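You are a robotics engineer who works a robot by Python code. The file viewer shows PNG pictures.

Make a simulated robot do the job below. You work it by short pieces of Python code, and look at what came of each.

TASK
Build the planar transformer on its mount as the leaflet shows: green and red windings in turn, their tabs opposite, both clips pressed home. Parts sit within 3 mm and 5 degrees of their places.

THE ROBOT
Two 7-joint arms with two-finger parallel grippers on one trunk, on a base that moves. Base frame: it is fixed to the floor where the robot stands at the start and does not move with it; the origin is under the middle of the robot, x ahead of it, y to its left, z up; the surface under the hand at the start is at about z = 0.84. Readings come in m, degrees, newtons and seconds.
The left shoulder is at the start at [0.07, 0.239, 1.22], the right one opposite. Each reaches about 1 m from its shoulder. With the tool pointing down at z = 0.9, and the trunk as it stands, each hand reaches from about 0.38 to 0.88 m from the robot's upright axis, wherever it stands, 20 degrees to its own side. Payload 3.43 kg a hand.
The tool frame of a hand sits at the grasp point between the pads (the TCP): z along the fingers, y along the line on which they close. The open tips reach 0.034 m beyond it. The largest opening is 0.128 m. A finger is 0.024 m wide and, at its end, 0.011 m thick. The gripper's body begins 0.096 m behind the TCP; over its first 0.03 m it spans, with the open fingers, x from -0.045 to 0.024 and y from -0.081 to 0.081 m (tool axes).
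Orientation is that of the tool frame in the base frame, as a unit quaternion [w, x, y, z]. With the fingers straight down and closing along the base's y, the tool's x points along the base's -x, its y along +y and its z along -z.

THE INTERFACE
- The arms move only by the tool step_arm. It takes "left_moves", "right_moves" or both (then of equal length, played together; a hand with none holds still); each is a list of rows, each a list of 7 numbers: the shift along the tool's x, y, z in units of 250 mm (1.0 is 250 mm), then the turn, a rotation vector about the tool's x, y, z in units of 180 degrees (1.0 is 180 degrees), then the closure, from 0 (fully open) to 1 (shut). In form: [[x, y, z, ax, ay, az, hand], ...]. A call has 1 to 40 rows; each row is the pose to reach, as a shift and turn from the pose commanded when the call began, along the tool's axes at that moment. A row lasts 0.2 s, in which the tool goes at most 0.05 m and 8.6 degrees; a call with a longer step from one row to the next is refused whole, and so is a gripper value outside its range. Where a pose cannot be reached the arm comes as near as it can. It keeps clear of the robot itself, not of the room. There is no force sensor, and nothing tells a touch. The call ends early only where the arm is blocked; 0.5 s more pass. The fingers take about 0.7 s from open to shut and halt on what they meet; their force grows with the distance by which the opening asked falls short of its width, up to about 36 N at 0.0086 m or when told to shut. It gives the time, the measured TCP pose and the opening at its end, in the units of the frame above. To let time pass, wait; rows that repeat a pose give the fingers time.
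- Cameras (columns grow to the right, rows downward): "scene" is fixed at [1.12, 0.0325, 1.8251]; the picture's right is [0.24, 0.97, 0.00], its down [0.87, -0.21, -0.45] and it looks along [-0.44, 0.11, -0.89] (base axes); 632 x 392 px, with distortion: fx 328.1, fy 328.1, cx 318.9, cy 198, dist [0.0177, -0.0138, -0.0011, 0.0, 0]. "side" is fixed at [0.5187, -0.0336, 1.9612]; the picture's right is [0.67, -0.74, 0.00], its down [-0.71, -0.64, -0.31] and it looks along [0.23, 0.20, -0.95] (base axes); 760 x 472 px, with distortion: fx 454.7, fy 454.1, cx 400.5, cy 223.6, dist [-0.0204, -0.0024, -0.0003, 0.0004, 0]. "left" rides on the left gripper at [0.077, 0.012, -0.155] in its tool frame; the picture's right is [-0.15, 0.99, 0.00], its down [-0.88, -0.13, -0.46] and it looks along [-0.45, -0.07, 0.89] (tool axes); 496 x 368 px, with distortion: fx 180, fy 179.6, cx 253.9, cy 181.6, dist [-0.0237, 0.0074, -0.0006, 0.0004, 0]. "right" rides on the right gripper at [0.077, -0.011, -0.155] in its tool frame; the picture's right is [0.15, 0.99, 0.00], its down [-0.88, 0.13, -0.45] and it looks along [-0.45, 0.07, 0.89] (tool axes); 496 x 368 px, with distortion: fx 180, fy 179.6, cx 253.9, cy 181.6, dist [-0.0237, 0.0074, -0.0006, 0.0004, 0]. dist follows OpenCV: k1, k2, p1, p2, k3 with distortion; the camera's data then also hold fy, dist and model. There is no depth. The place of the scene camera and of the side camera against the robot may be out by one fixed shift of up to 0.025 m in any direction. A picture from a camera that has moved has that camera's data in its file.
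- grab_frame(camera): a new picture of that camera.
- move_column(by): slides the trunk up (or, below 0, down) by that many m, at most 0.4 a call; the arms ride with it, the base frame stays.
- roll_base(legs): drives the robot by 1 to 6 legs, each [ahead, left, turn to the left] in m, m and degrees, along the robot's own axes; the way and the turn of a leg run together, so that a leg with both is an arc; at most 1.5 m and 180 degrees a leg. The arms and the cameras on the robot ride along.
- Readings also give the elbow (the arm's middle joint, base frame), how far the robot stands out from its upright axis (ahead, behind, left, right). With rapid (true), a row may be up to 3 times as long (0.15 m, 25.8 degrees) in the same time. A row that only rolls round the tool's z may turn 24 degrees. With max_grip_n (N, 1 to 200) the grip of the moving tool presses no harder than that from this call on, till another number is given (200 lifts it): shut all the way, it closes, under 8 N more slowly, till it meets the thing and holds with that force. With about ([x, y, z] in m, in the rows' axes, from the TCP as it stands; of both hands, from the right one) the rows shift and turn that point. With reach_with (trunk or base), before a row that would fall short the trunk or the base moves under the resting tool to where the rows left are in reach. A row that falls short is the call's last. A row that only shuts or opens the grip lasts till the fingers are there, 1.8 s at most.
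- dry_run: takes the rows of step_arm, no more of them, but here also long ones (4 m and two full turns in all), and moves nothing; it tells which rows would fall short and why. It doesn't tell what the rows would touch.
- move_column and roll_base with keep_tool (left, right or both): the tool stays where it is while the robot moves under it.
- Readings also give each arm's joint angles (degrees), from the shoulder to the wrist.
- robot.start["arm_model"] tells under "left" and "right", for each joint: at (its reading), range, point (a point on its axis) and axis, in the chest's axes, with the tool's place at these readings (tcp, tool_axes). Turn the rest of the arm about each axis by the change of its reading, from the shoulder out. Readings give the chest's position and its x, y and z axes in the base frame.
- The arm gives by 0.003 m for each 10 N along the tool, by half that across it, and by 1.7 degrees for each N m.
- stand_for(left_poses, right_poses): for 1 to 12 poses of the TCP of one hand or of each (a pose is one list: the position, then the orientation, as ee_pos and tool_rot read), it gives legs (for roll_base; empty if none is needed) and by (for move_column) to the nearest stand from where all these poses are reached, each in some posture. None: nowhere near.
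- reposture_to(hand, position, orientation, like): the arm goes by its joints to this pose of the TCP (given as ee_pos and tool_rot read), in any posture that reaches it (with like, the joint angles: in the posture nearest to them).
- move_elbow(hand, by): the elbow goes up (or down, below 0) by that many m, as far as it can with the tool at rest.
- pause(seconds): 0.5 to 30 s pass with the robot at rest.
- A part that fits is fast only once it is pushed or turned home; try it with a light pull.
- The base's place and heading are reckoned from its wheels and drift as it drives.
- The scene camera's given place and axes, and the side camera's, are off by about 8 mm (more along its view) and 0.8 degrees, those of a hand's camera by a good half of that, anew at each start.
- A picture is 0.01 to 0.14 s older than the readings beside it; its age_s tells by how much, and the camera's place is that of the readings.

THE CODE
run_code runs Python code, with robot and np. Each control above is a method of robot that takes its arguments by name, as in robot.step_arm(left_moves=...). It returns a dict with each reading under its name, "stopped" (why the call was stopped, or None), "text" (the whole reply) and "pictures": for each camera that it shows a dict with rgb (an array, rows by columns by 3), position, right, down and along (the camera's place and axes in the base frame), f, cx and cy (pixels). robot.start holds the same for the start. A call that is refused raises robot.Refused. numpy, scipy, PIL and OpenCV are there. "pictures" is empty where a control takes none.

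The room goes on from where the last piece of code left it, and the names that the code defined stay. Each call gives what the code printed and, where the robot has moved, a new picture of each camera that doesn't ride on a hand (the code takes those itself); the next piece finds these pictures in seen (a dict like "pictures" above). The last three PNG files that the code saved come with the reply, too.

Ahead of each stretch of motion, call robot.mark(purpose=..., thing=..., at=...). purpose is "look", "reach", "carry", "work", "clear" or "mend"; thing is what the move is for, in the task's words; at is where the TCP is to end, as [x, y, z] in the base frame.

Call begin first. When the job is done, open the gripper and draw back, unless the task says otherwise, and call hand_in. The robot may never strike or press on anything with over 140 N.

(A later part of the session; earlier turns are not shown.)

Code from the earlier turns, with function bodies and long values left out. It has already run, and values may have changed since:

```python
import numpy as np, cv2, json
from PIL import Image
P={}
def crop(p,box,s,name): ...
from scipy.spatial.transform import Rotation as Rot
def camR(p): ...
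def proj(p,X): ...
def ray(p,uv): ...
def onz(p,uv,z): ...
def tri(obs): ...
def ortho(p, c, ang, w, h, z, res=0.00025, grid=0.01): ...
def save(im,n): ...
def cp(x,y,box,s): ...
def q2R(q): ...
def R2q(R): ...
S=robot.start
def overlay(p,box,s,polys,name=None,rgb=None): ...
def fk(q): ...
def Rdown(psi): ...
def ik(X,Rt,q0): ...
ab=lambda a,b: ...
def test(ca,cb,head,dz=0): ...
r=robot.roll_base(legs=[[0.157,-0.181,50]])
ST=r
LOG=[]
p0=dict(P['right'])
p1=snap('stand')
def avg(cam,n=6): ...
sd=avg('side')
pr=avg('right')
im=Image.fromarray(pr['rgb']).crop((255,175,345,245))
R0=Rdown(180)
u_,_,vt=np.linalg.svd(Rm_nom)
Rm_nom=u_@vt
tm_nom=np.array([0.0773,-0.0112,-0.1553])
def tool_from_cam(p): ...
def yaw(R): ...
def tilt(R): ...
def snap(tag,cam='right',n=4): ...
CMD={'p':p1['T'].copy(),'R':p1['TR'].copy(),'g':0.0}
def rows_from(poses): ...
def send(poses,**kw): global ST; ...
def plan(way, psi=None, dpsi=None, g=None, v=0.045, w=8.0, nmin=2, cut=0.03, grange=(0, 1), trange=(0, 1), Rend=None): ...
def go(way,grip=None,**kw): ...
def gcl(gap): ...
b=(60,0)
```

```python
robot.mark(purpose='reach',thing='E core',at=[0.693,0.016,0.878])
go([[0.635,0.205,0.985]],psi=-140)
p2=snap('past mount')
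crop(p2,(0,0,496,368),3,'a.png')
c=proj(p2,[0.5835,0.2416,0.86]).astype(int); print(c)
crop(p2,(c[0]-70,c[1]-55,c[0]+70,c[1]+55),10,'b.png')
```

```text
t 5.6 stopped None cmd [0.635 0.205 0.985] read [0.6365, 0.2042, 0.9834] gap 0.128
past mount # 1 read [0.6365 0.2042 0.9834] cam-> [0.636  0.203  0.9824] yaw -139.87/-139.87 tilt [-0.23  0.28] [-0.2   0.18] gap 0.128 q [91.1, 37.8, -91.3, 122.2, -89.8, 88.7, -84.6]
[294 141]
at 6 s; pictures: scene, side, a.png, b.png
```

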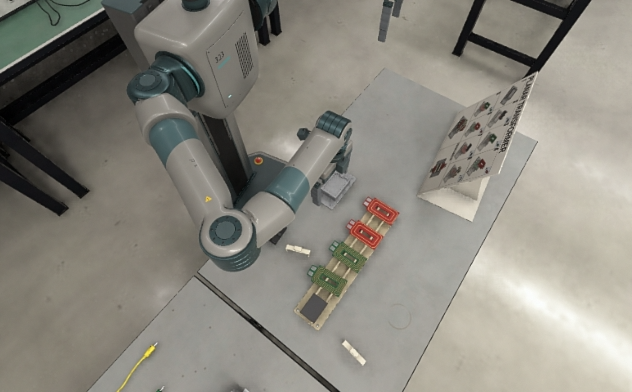

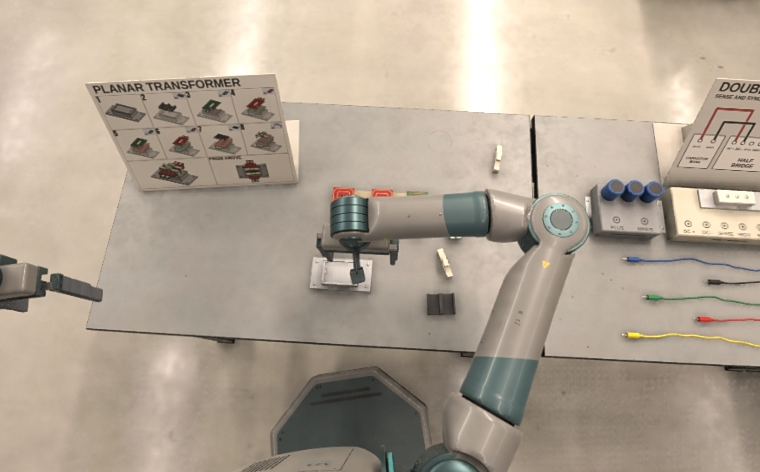

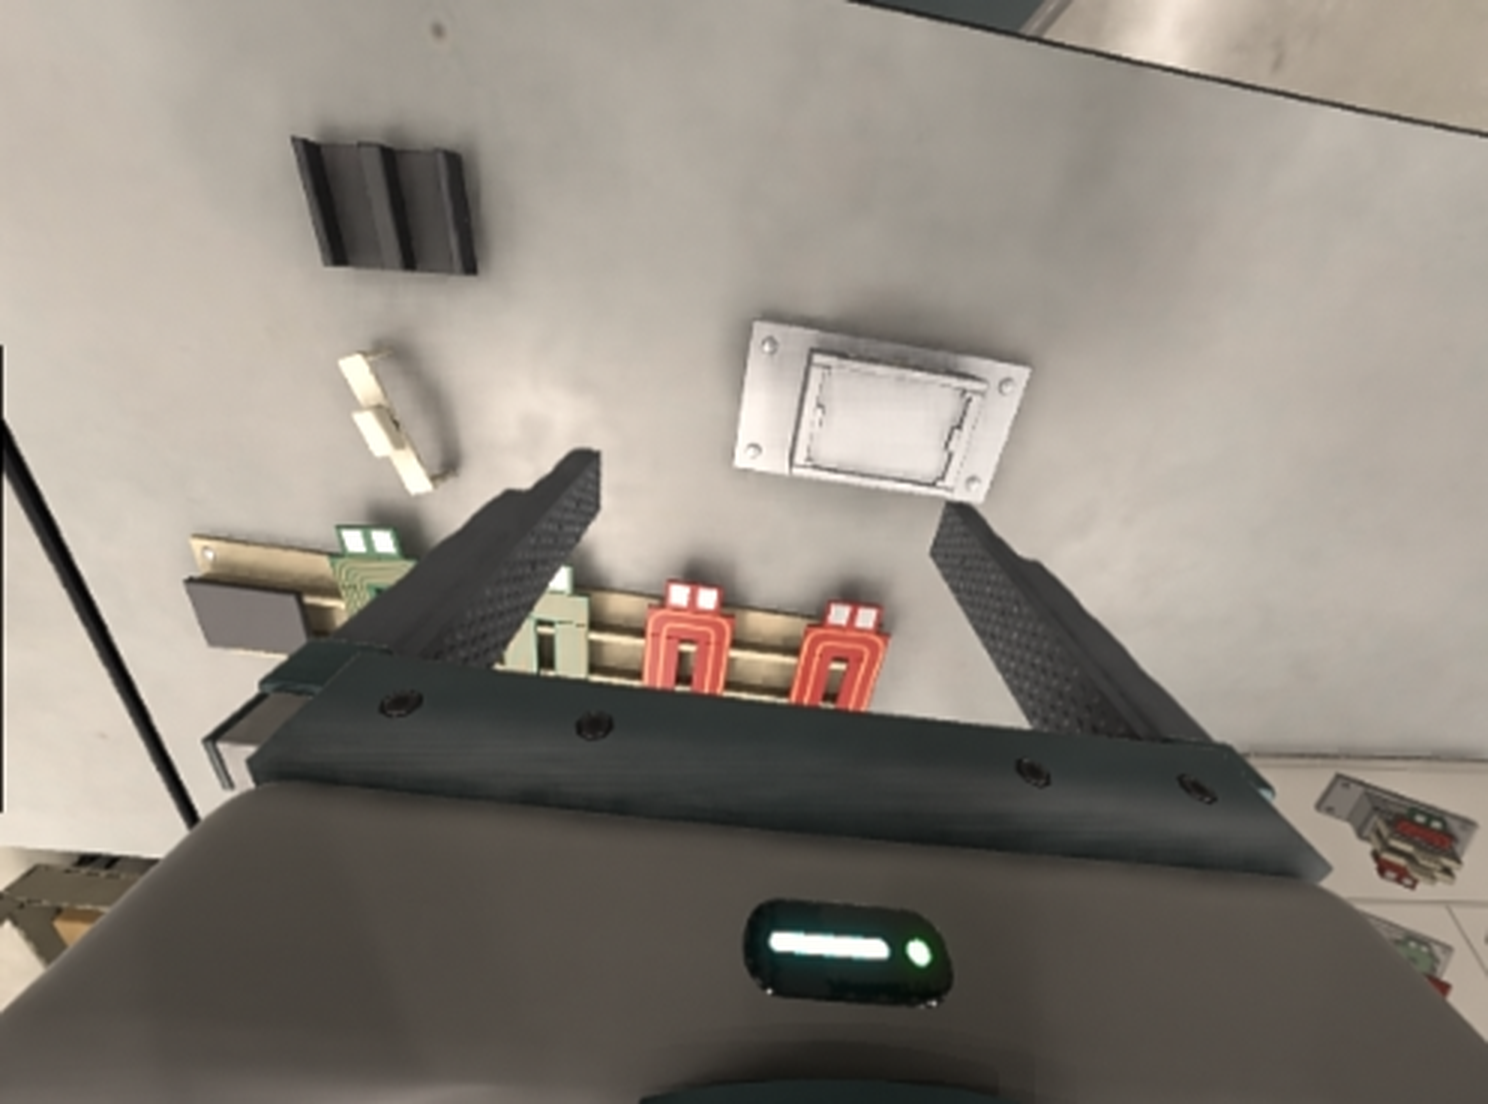

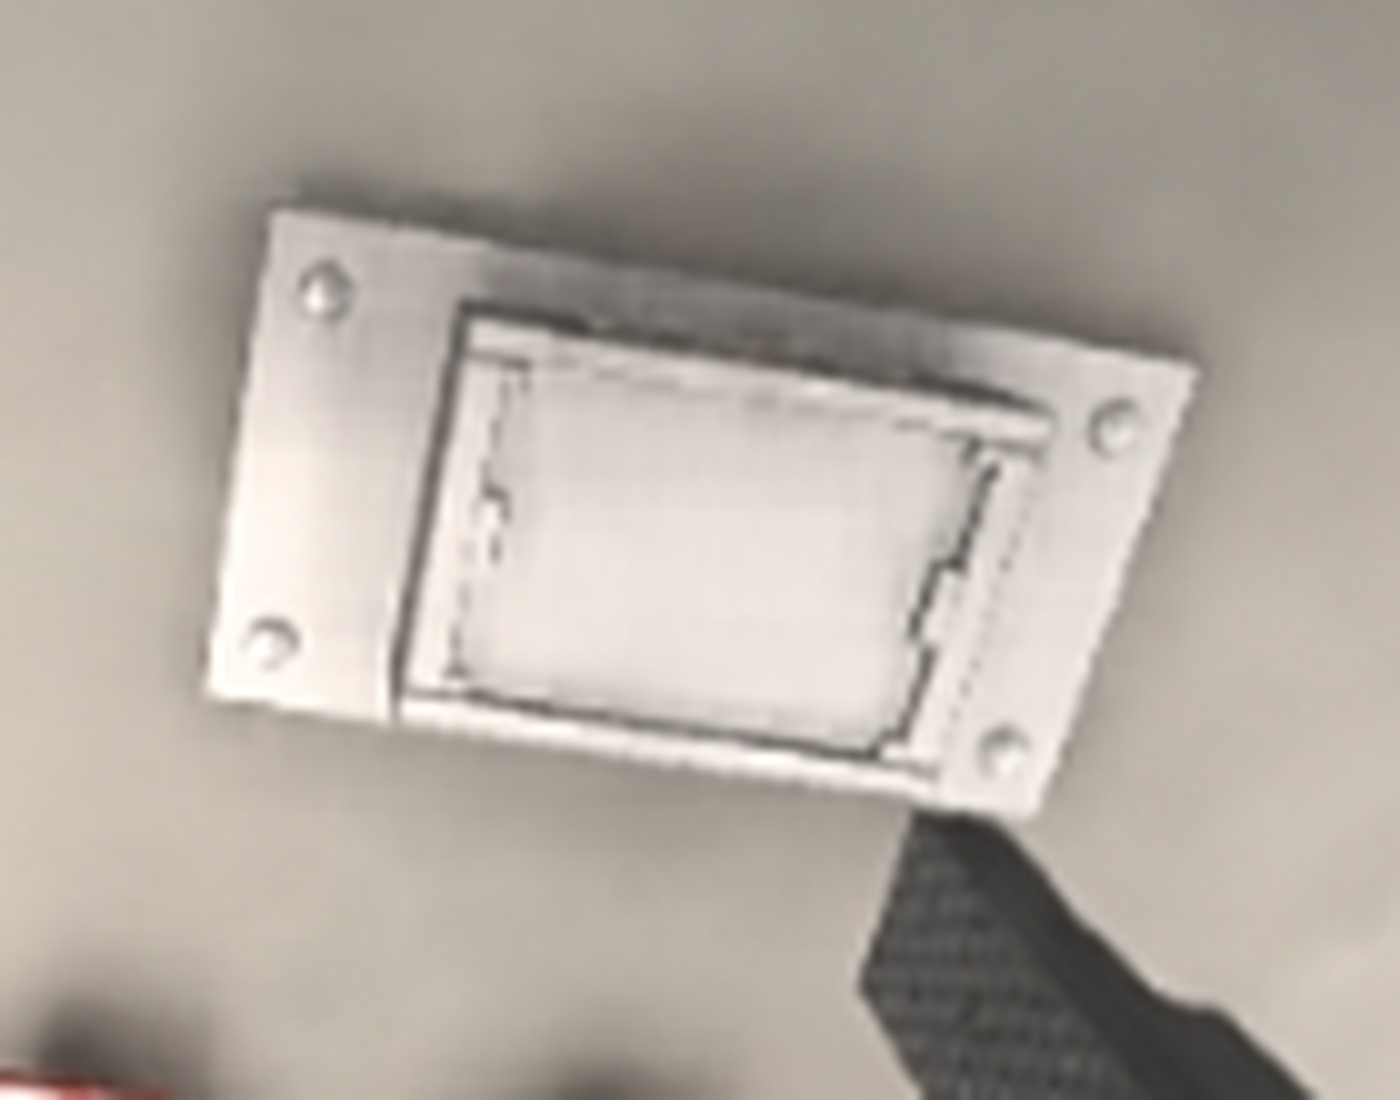

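```python
z3=(0,0)
Ec=onz(p2,[cp(292,136,z3,3),cp(449,150,z3,3),cp(464,274,z3,3),cp(324,266,z3,3)],0.855); print(Ec,Ec.mean(0))
d=Ec[0]-Ec[1]+Ec[3]-Ec[2]; print(np.degrees(np.arctan2(d[1],d[0])))
ang=np.degrees(np.arctan2(d[1],d[0]))
c=Ec.mean(0)[:2]+0.004*np.array([np.cos(np.radians(-50)),np.sin(np.radians(-50))])
go([[c[0]-0.005,c[1]+0.03,0.965],[c[0],c[1],0.925]],psi=ang-90,g=gcl(0.088))
p3=snap('above E')
crop(p3,(0,0,496,368),3,'a.png')
crop(p3,(180,100,340,230),9,'b.png')
```

```text
[[ 0.69953084 -0.0279807   0.855     ]
 [ 0.65350991  0.01972327  0.855     ]
 [ 0.68931809  0.05230051  0.855     ]
 [ 0.73564396  0.00617465  0.855     ]] [0.6945007  0.01255443 0.855     ]
-45.45638931979568
t 7.5 stopped None cmd [0.6971 0.0095 0.925 ] read [0.6987, 0.0082, 0.9238] gap 0.0883
above E # 2 read [0.6987 0.0082 0.9238] cam-> [0.6994 0.0092 0.9237] yaw -135.44/-135.52 tilt [-0.02  0.36] [-0.08  0.28] gap 0.0883 q [83.0, 68.5, -94.9, 141.3, -100.8, 84.6, -100.0]
at 7 s; pictures: scene, side, a.png, b.png
```

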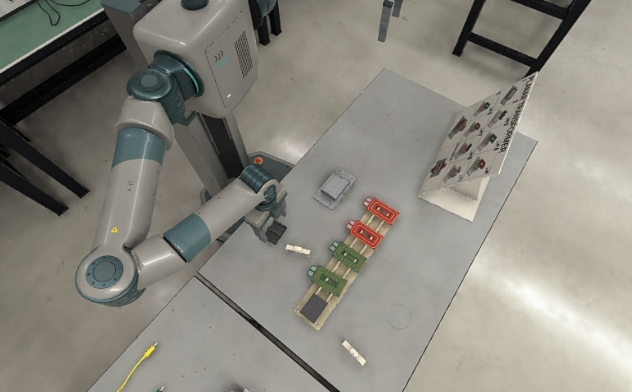

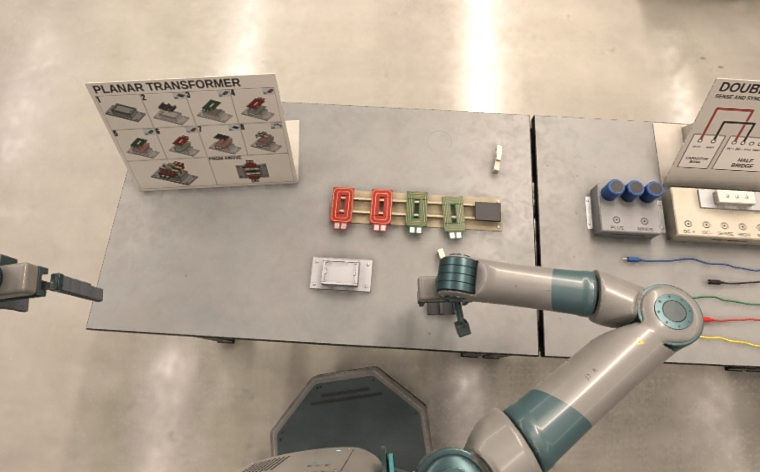

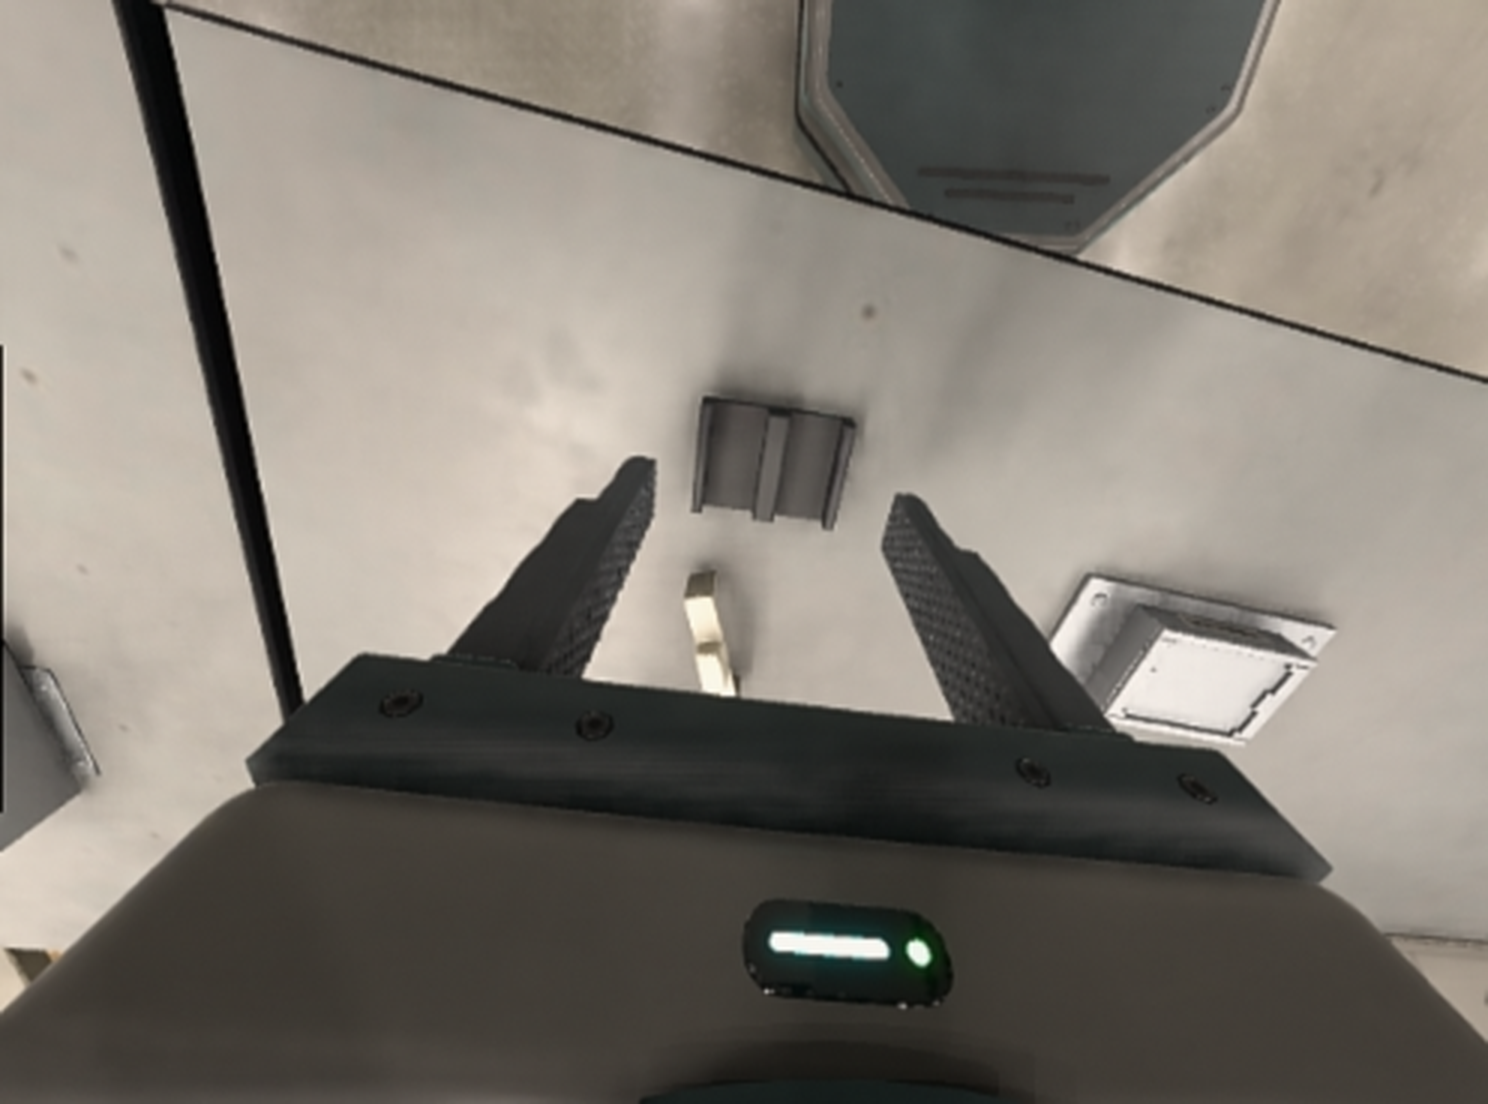

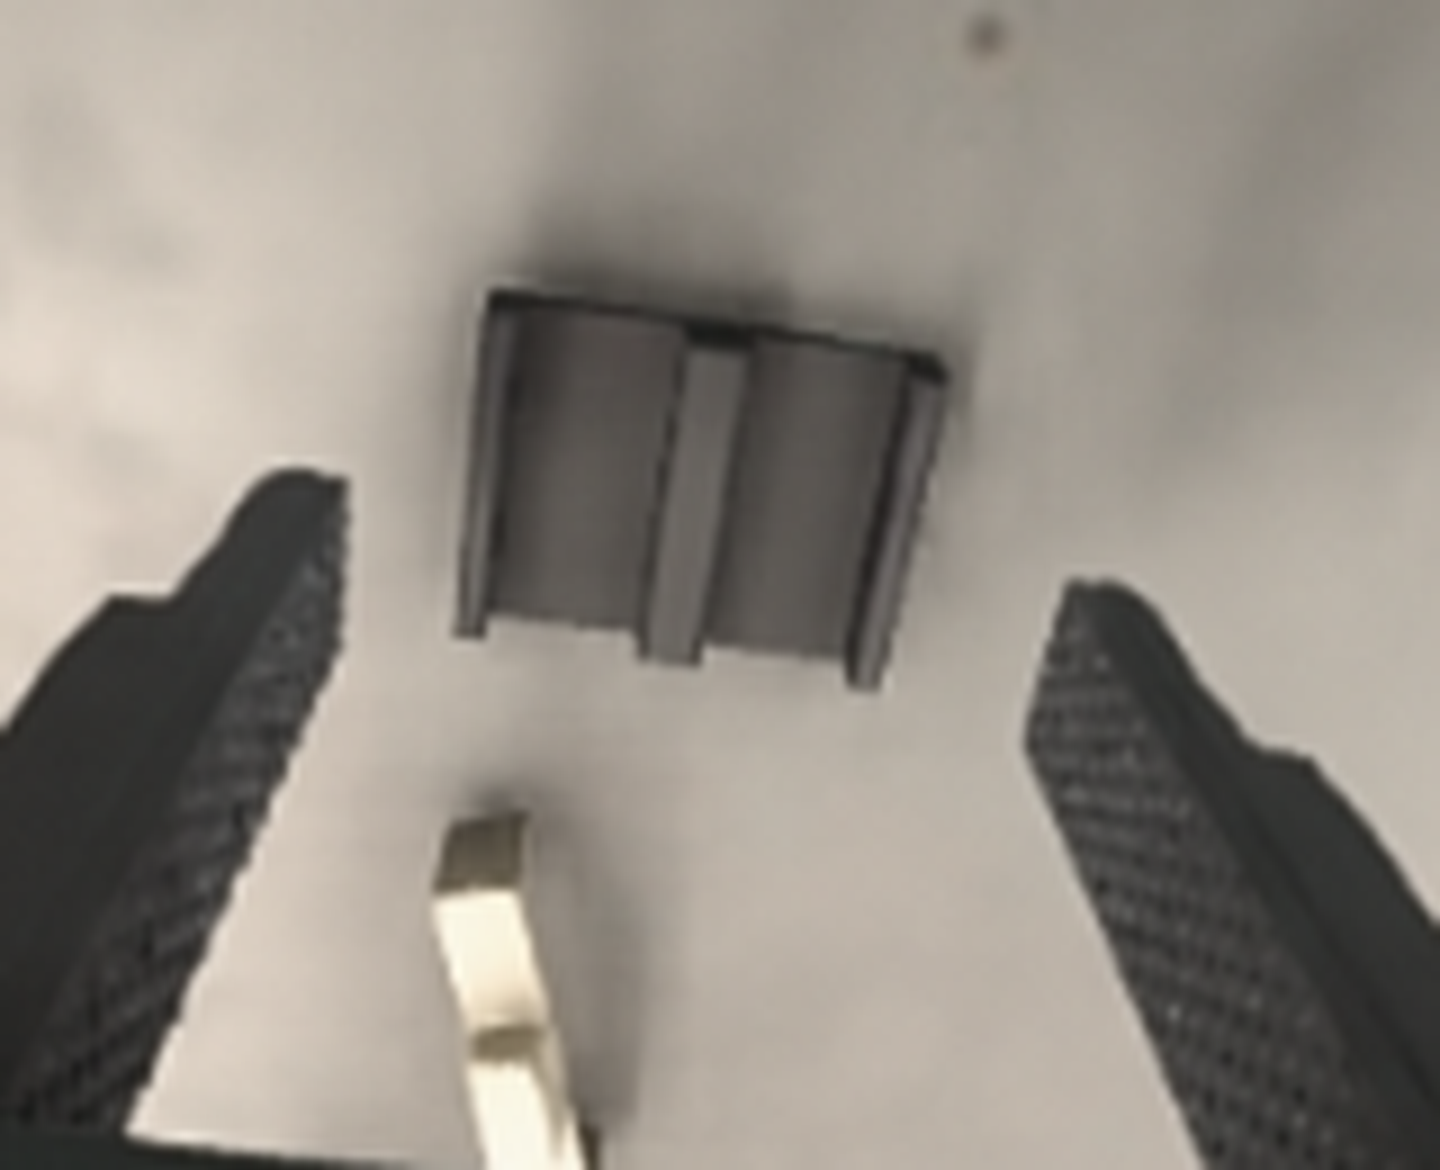

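```python
def zoom(p,box,s,gamma=1.0):
    im=np.array(Image.fromarray(p['rgb']).crop(box).resize(((box[2]-box[0])*s,(box[3]-box[1])*s),Image.BICUBIC))
    return (255*(im/255.)**gamma).astype(np.uint8)
save(zoom(p3,(340,180,460,260),12),'a.png')
save(zoom(p2,(85,35,185,175),10,0.75),'b.png')
save(zoom(p2,(50,160,330,245),6),'c.png')
```

```text
at 7 s; pictures: a.png, b.png, c.png
```

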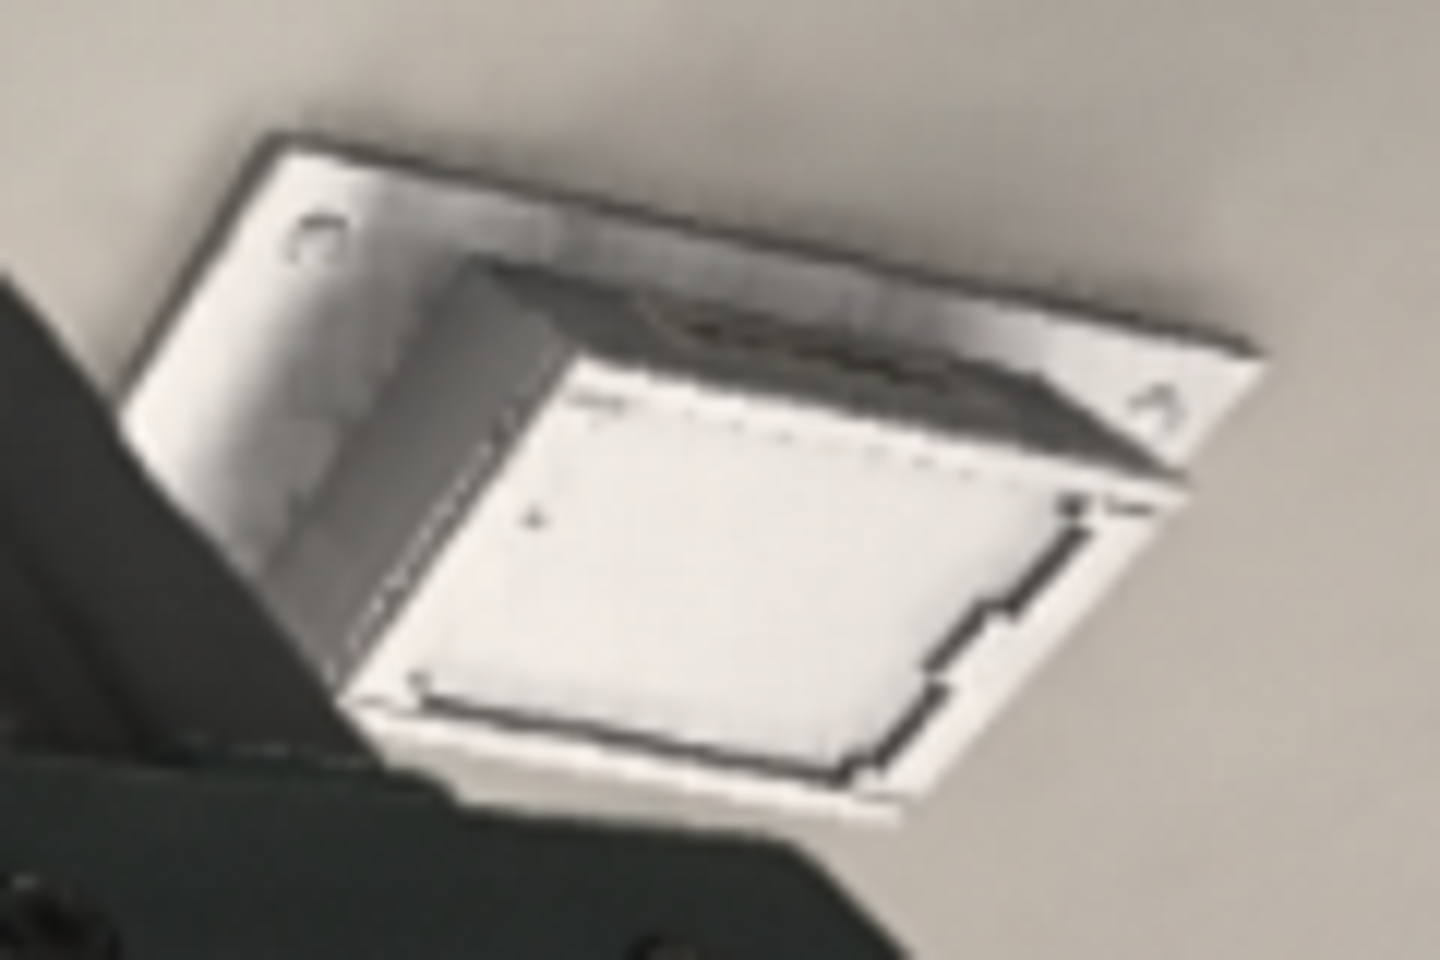

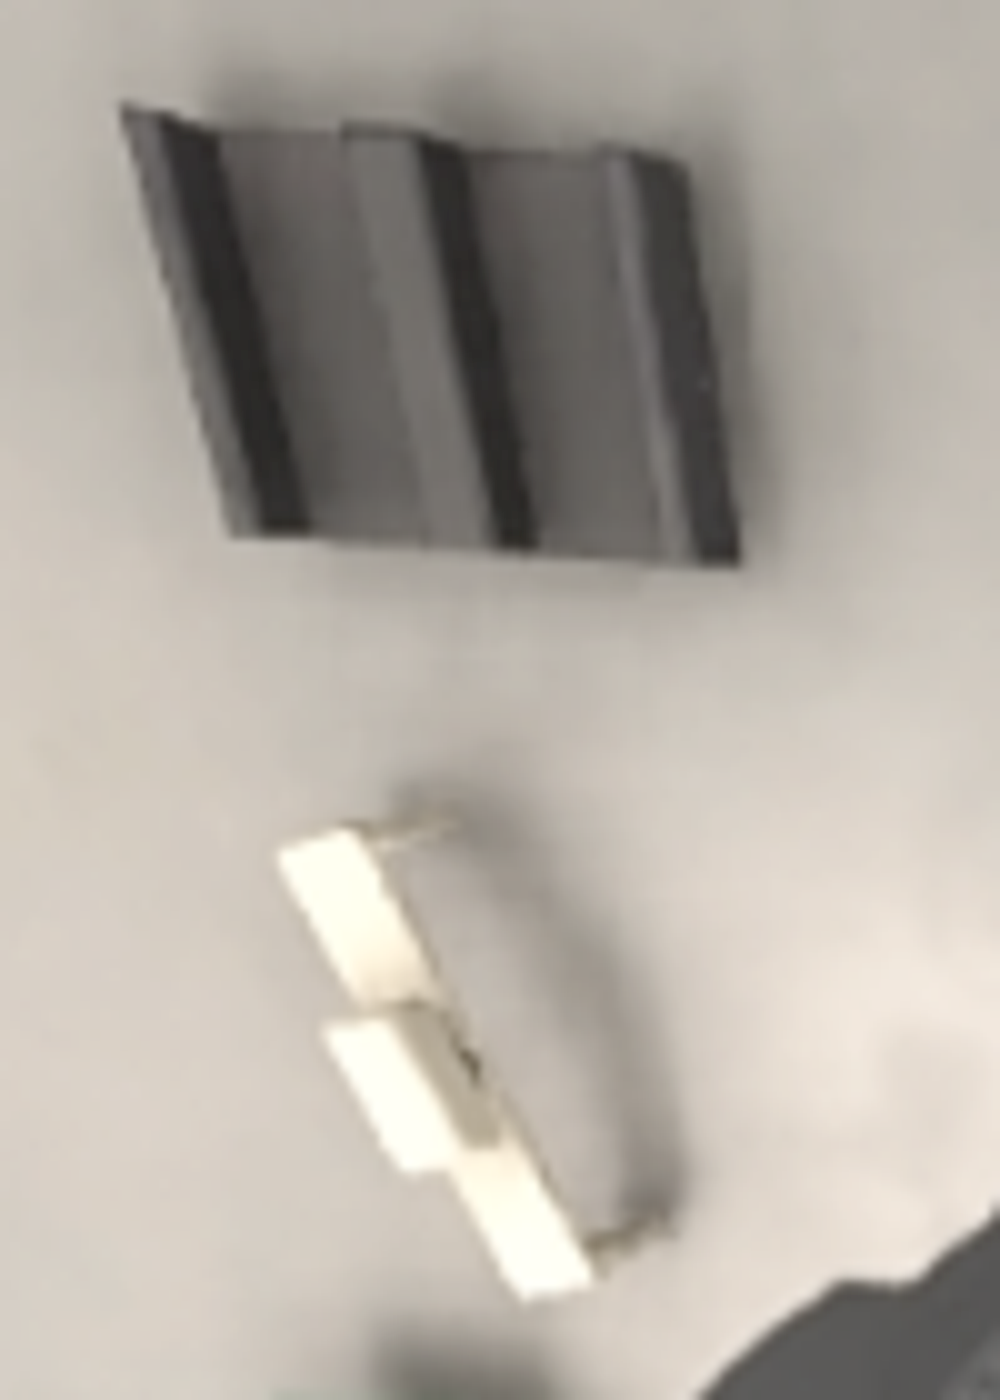

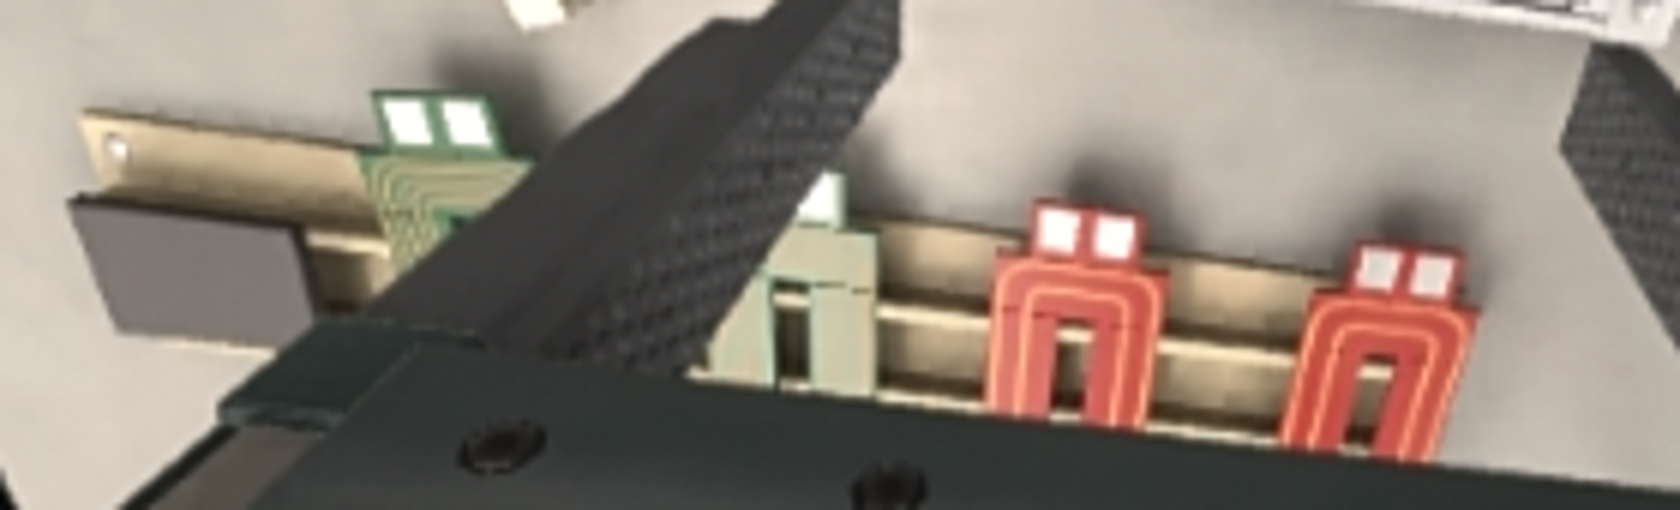

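```python
from scipy.sparse import lil_matrix
PAR={}; PRI={}; OBS=[]; VIEWS={}
def par(n,v,s=None):
    if n not in PAR: PAR[n]=v
    PRI[n]=(v,s)
for k in 'xyz': par('ct'+k,0,4); par('cr'+k,0,0.45)
def addview(name,p,sp=0.4,sr=0.08):
    Rmean=Rot.from_matrix([p['R'],p['TR']]).mean().as_matrix()
    VIEWS[name]=dict(p=p,T=(p['pos']+p['T'])/2,R=Rmean)
    for k in 'xyz': par(name+'_t'+k,0,sp); par(name+'_r'+k,0,sr)
def rv(a): return cv2.Rodrigues(np.radians(np.array(a,float)))[0]
def toolpose(name,Q=None):
    Q=Q or PAR; V=VIEWS[name]
    return V['T']+np.array([Q[name+'_t'+k] for k in 'xyz'])/1000, rv([Q[name+'_r'+k] for k in 'xyz'])@V['R']
def camat(T,Rt,p,Q=None):
    Q=Q or PAR
    Rc=Rt@rv([Q['cr'+k] for k in 'xyz'])@Rm_nom
    c=dict(p); c['position']=T+Rt@(tm_nom+np.array([Q['ct'+k] for k in 'xyz'])/1000); c['right'],c['down'],c['along']=Rc.T
    return c
def cam(name,Q=None):
    Q=Q or PAR; V=VIEWS[name]
    if V.get('fixed'):
        c=dict(V['p']); c['position']=V['p']['position']+np.array([Q[name+'_t'+k] for k in 'xyz'])/1000
        c['right'],c['down'],c['along']=camR(V['p'])@rv([Q[name+'_r'+k] for k in 'xyz']).T
        return c
    return camat(*toolpose(name,Q),V['p'],Q)
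def objpar(o,x,y,a): par(o+'x',x*1000); par(o+'y',y*1000); par(o+'a',a)
_code={}
def ev(e,Q):
    if not isinstance(e,str): return e
    if e not in _code: _code[e]=compile(e,'e','eval')
    return eval(_code[e],{},Q)
def world(o,loc,Q=None,view=None):
    Q=Q or PAR; u,n,z=ev(loc,Q)
    if o=='W': return np.array([u,n,z])/1000
    if o=='T':
        T,Rt=toolpose(view,Q); return T+Rt@np.array([u,n,z])/1000
    if o[0]=='h':  # held: pose in the tool frame (x, -y, -z), with small tilts
        T,Rt=toolpose(view,Q)
        v=rv([Q[o+'tx'],Q[o+'ty'],0])@rv([0,0,Q[o+'a']])@np.array([u,n,z])+[Q[o+'x'],Q[o+'y'],Q[o+'z']]
        return T+Rt@(v*[1,-1,-1])/1000
    a=np.radians(Q[o+'a']); c,s=np.cos(a),np.sin(a)
    return np.array([Q[o+'x']+c*u-s*n,Q[o+'y']+s*u+c*n,z])/1000
def ob(view,box,s,o,lst,sig=0.35):
    for loc,xy in lst: OBS.append(dict(v=view,o=o,loc=loc,uv=cp(*xy,box,s),sig=sig))
class Track(dict):
    def __getitem__(s,k): s.used.add(k); return dict.__getitem__(s,k)
def res1(o,Q,c):
    if 'loc2' in o:
        a,b=proj(c,[world(o['o'],o['loc'],Q,o['v']),world(o['o'],o['loc2'],Q,o['v'])]); d=(b-a)/np.linalg.norm(b-a)
        return np.array([(o['uv']-(a+b)/2)@[-d[1],d[0]]])
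    return proj(c,world(o['o'],o['loc'],Q,o['v']))-o['uv']
def solve(show=(),it=6,verbose=1.0):
    global COV,NAMES
    NAMES=list(PAR); idx={n:i for i,n in enumerate(NAMES)}
    deps={n:[] for n in NAMES}; vdeps={}
    for v in VIEWS:
        Q=Track(PAR); Q.used=set(); cam(v,Q); vdeps[v]=set(Q.used)
    for j,o in enumerate(OBS):
        Q=Track(PAR); Q.used=set(vdeps[o['v']]); world(o['o'],o['loc'],Q,o['v'])
        if 'loc2' in o: world(o['o'],o['loc2'],Q,o['v'])
        for n in Q.used: deps[n].append(j)
    for i_ in range(it):
        C={v:cam(v) for v in VIEWS}
        r0=[res1(o,PAR,C[o['v']]) for o in OBS]; off=np.r_[0,np.cumsum([len(r) for r in r0])]
        J=np.zeros((off[-1],len(NAMES)))
        for n in NAMES:
            if not deps[n]: continue
            Q=dict(PAR); Q[n]+=1e-3
            Cn={v:(cam(v,Q) if n in vdeps[v] else C[v]) for v in VIEWS}
            for j in deps[n]: J[off[j]:off[j+1],idx[n]]=(res1(OBS[j],Q,Cn[OBS[j]['v']])-r0[j])/1e-3
        w=np.concatenate([np.full(len(r),1/o['sig']/np.sqrt(max(1,np.linalg.norm(r)/o['sig']/2))) for r,o in zip(r0,OBS)])
        A=J*w[:,None]; H=A.T@A; g=A.T@(np.concatenate(r0)*w)
        for n in NAMES:
            v,s=PRI[n]
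            if s: H[idx[n],idx[n]]+=1/s**2; g[idx[n]]+=(PAR[n]-v)/s**2
            else: H[idx[n],idx[n]]+=1e-5
        COV=np.linalg.inv(H); dx=-COV@g
        for n in NAMES: PAR[n]+=dx[idx[n]]
        if np.abs(dx).max()<0.01: break
    C={v:cam(v) for v in VIEWS}; r0=[res1(o,PAR,C[o['v']]) for o in OBS]
    print('rms',np.sqrt(np.mean(np.concatenate(r0)**2)).round(3),len(OBS))
    for o,r in zip(OBS,r0):
        if np.linalg.norm(r)>verbose*max(1,o['sig']/0.35): print('  out',o['v'],o['o'],o['loc'],r.round(2))
    pr(*show)
def pr(*names):
    print('  '.join('%s=%.2f±%.2f'%(n,PAR[n],np.sqrt(COV[NAMES.index(n),NAMES.index(n)])) for n in NAMES if any(n==k or (k.endswith('*') and n.startswith(k[:-1])) for k in names)))
addview('v1',p1); addview('v2',p2); addview('v3',p3)
par('zt',840,15); objpar('M',.587,.238,-50); objpar('E',.697,.009,-45.5)
for n,v in dict(Lb=75,Wb=40,hb=4,Lp=44,Wp=31,hr=30,EL=32,EW=25,EH=15,EF=5,Ec=5,Ei=27).items(): par(n,v,10)
par('fw',11.5,1); par('fz',34,0.3); par('fx0',0,0.2); par('fg',0,0.5)
B=lambda a,b:'(%d*Lb,%d*Wb,zt+hb)'%(a,b); RT=lambda a,b:'(%d*Lp,%d*Wp,zt+hr)'%(a,b)
ob('v1',(60,0),7,'M',[(B(1,-1),(1178,328)),(B(-1,-1),(1603,505)),(B(-1,1),(1520,746)),(B(1,1),(1113,587))])
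ob('v2',(224,86),10,'M',[(B(1,-1),(274,210)),(B(-1,-1),(1200,368)),(B(-1,1),(1033,820)),(B(1,1),(206,694)),(RT(1,-1),(470,319)),(RT(-1,-1),(1056,419)),(RT(1,1),(397,722))])
ob('v3',(340,180),12,'M',[(B(1,-1),(285,152)),(B(-1,-1),(1274,360)),('(Lb,-Wb,zt)',(268,133)),(RT(1,-1),(578,355)),(RT(-1,-1),(1197,490)),(RT(-1,1),(900,828)),('(Lp,-Wp,zt+hb)',(470,257)),('(-Lp,-Wp,zt+hb)',(1040,375))])
ob('v2',(85,35),10,'E',[('(EL,-EW,zt+EH)',(119,103)),('(EL,EW,zt+EH)',(228,538)),('(-EL,-EW,zt+EH)',(630,152)),('(-EL,EW,zt+EH)',(697,564)),('(-EL,-EW,zt)',(688,164)),('(-EL,EW,zt)',(742,568)),('(Ec,-EW,zt+EH)',(342,124)),('(-Ec,-EW,zt+EH)',(416,135)),('(-Ec,EW,zt+EH)',(497,548)),('(-Ec,-EW,zt+EF)',(467,151)),('(-Ec,EW,zt+EF)',(540,550)),('(Ei,-EW,zt+EH)',(160,114)),('(Ei,EW,zt+EH)',(262,536)),('(Ei,-EW,zt+EF)',(217,133)),('(Ei,EW,zt+EF)',(312,535))])
ob('v3',(180,100),9,'E',[('(EL,-EW,zt+EH)',(488,308)),('(EL,EW,zt+EH)',(452,637)),('(Ei,EW,zt+EH)',(485,639)),('(-EL,-EW,zt+EH)',(948,385)),('(-EL,EW,zt+EH)',(877,691)),('(-Ei,EW,zt+EH)',(846,687)),('(Ec,-EW,zt+EH)',(685,344)),('(-Ec,-EW,zt+EH)',(748,351)),('(Ec,EW,zt+EH)',(640,660)),('(-Ec,EW,zt+EH)',(698,667)),('(EL,-EW,zt)',(490,291)),('(-EL,-EW,zt)',(938,356))])
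ob('v1',(60,0),7,'E',[('(-EL,EW,zt)',(742,145)),('(EL,EW,zt+EH)',(490,55))],0.5)
def fing(v,box,s,gap,xy):
    h=gap*500
    ob(v,box,s,'T',[('(fx0+%d*fw,%d*(%.2f+fg),fz)'%(a,b,h),q) for (a,b),q in zip([(1,-1),(-1,-1),(1,1),(-1,1)],xy) if q])
fing('v3',(180,100),9,.0883,[(347,480),(341,648),(1066,581),(1022,745)])
fing('v1',(120,135),6,.128,[(481,92),(480,207),(1172,192),(1140,297)])
objpar('sp',.67,-.04,0); par('spa',0,1)
ob('v2',(0,0),3,'sp',[('(0,0,zt)',(437,30))]); ob('v3',(180,100),9,'sp',[('(0,0,zt)',(987,36))])
# windings: body half sizes, tab length and half width, top height
for n,v in dict(WL=48,WW=26.5,TL=68,TW=18,hw=22,IL=32,IW=25,hI=25).items(): par(n,v,10)
for o,(x,y) in dict(r1=(.72,.36),r2=(.785,.28),g1=(.845,.21),g2=(.9,.13),I=(.96,.07)).items(): objpar(o,x,y,-50)
Wc=lambda a,b:'(%d*WW,%d*WL,zt+hw)'%(a,b); Wt=lambda a:'(%d*TW,-TL,zt+hw)'%a
ob('v1',(60,0),7,'g2',[(Wt(1),(406,543)),(Wt(-1),(508,563)),(Wc(1,-1),(377,604)),(Wc(-1,-1),(546,643)),(Wc(-1,1),(552,917)),(Wc(1,1),(403,882))],.45)
ob('v1',(60,0),7,'g1',[(Wt(1),(711,674)),(Wt(-1),(811,699)),(Wc(1,-1),(674,733)),(Wc(-1,-1),(830,778)),(Wc(-1,1),(791,1023)),(Wc(1,1),(645,975))],.45)
ob('v1',(60,0),7,'r2',[(Wt(1),(968,774)),(Wt(-1),(1065,800)),(Wc(1,-1),(927,826)),(Wc(-1,-1),(1077,872)),(Wc(-1,1),(1018,1103)),(Wc(1,1),(883,1056))],.45)
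ob('v1',(60,0),7,'r1',[(Wt(1),(1240,872)),(Wt(-1),(1329,896)),(Wc(1,-1),(1196,922)),(Wc(-1,-1),(1337,962)),(Wc(-1,1),(1259,1180)),(Wc(1,1),(1132,1135))],.45)
ob('v2',(50,160),6,'g2',[(Wt(1),(371,89)),(Wt(-1),(490,94)),(Wc(1,-1),(356,153))])
ob('v2',(50,160),6,'g1',[(Wt(-1),(845,172)),(Wc(-1,-1),(880,234))])
ob('v2',(50,160),6,'r2',[(Wt(1),(1034,198)),(Wt(-1),(1146,211)),(Wc(1,-1),(997,251)),(Wc(-1,-1),(1170,270))])
ob('v2',(50,160),6,'r1',[(Wt(1),(1358,240)),(Wt(-1),(1467,251)),(Wc(1,-1),(1313,291)),(Wc(-1,-1),(1482,309))])
Ic=lambda a,b:'(%d*IL,%d*IW,zt+hI)'%(a,b)
ob('v1',(60,0),7,'I',[(Ic(1,-1),(95,595)),(Ic(1,1),(106,747)),(Ic(-1,-1),(298,664)),(Ic(-1,1),(303,808))],.45)
ob('v2',(50,160),6,'I',[(Ic(1,-1),(67,203)),(Ic(1,1),(116,331)),(Ic(-1,-1),(288,229))],.45)
solve(it=10); pr(*[n for n in PAR])
```

```text
rms 0.296 102
  out v1 g1 (-1*TW,-TL,zt+hw) [-0.05  1.47]

ctx=-1.41±0.78  crx=0.00±0.11  cty=-4.08±0.54  cry=0.33±0.15  ctz=1.94±1.40  crz=-0.15±0.12  v1_tx=-0.08±0.37  v1_rx=0.01±0.07  v1_ty=0.14±0.38  v1_ry=0.02±0.07  v1_tz=-0.08±0.39  v1_rz=-0.01±0.06  v2_tx=0.04±0.32  v2_rx=0.03±0.07  v2_ty=-0.19±0.34  v2_ry=0.02±0.07  v2_tz=0.19±0.34  v2_rz=0.05±0.06  v3_tx=0.04±0.35  v3_rx=-0.04±0.08  v3_ty=0.05±0.39  v3_ry=-0.03±0.08  v3_tz=-0.10±0.38  v3_rz=-0.05±0.06  zt=837.10±1.63  Mx=586.91±0.66  My=238.03±0.76  Ma=-50.08±0.16  Ex=699.09±0.58  Ey=8.67±0.62  Ea=-45.42±0.19  Lb=74.24±0.27  Wb=39.18±0.22  hb=5.12±0.75  Lp=44.09±0.25  Wp=30.49±0.23  hr=28.53±0.73  EL=32.85±0.16  EW=24.51±0.11  EH=14.04±0.51  EF=3.26±0.66  Ec=4.63±0.17  Ei=28.05±0.25  fw=11.26±0.17  fz=33.99±0.30  fx0=-0.00±0.20  fg=0.08±0.39  spx=628.91±0.63  spy=-17.73±0.71  spa=0.00±1.00  WL=46.67±0.29  WW=27.32±0.22  TL=67.95±0.39  TW=17.00±0.21  hw=17.49±1.33  IL=32.37±0.43  IW=24.45±0.43  hI=21.99±2.22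  r1x=715.79±0.95  r1y=362.36±0.96  r1a=-49.62±0.43  r2x=780.29±1.00  r2y=285.58±0.84  r2a=-49.75±0.42  g1x=837.80±1.11  g1y=215.33±0.86  g1a=-50.04±0.45  g2x=892.14±1.26  g2y=137.12±0.90  g2a=-44.09±0.42  Ix=954.89±2.13  Iy=76.09±1.12  Ia=-49.62±0.62
at 7 s; pictures: none, as the robot has not moved
```

```python
def rebase(v,k=1.0,kr=0.7):
    T,Rt=toolpose(v); print('rebase',np.round((T-CMD['p'])*1000,2),np.degrees(Rot.from_matrix(Rt@CMD['R'].T).as_rotvec()).round(2))
    CMD['p']=CMD['p']+k*(T-CMD['p']); CMD['R']=Rot.from_rotvec(kr*Rot.from_matrix(Rt@CMD['R'].T).as_rotvec()).as_matrix()@CMD['R']
rebase('v3')
go([[PAR['Ex']/1000,PAR['Ey']/1000,0.878]],psi=PAR['Ea']-90,v=0.025)
p4=snap('at E'); addview('v4',p4)
def boxedges(o,u0,u1,n0,n1,z0,z1=None,v=None):
    f=lambda u,n,z:world(o,'(%s,%s,%s)'%(u,n,z),view=v)
    L=[[f(u0,n0,z0),f(u1,n0,z0),f(u1,n1,z0),f(u0,n1,z0)]]
    if z1 is not None: L+=[[f(u0,n0,z1),f(u1,n0,z1),f(u1,n1,z1),f(u0,n1,z1)]]
    return L
def Emodel(o,z='zt',v=None): return boxedges(o,'Ei','EL','-EW','EW',z+'+EH',v=v)+boxedges(o,'-Ei','-EL','-EW','EW',z+'+EH',v=v)+boxedges(o,'-Ec','Ec','-EW','EW',z+'+EH',v=v)+[[world(o,'(EL,-EW,%s)'%z,view=v),world(o,'(-EL,-EW,%s)'%z,view=v)]]
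overlay(cam('v4'),(195,120,325,220),10,Emodel('E'),'a.png')
save(zoom(p4,(195,120,325,220),10,0.7),'b.png')
```

```text
rebase [ 2.01 -0.73 -1.33] [ 0.29  0.03 -0.08]
t 8.8 stopped None cmd [0.6991 0.0087 0.878 ] read [0.6975, 0.0071, 0.8798] gap 0.0883
at E # 3 read [0.6975 0.0071 0.8798] cam-> [0.6997 0.0067 0.8786] yaw -135.59/-135.39 tilt [-0.11 -0.04] [-0.08 -0.02] gap 0.0883 q [81.5, 67.5, -101.6, 139.6, -107.2, 80.0, -99.4]
at 9 s; pictures: scene, side, a.png, b.png
```

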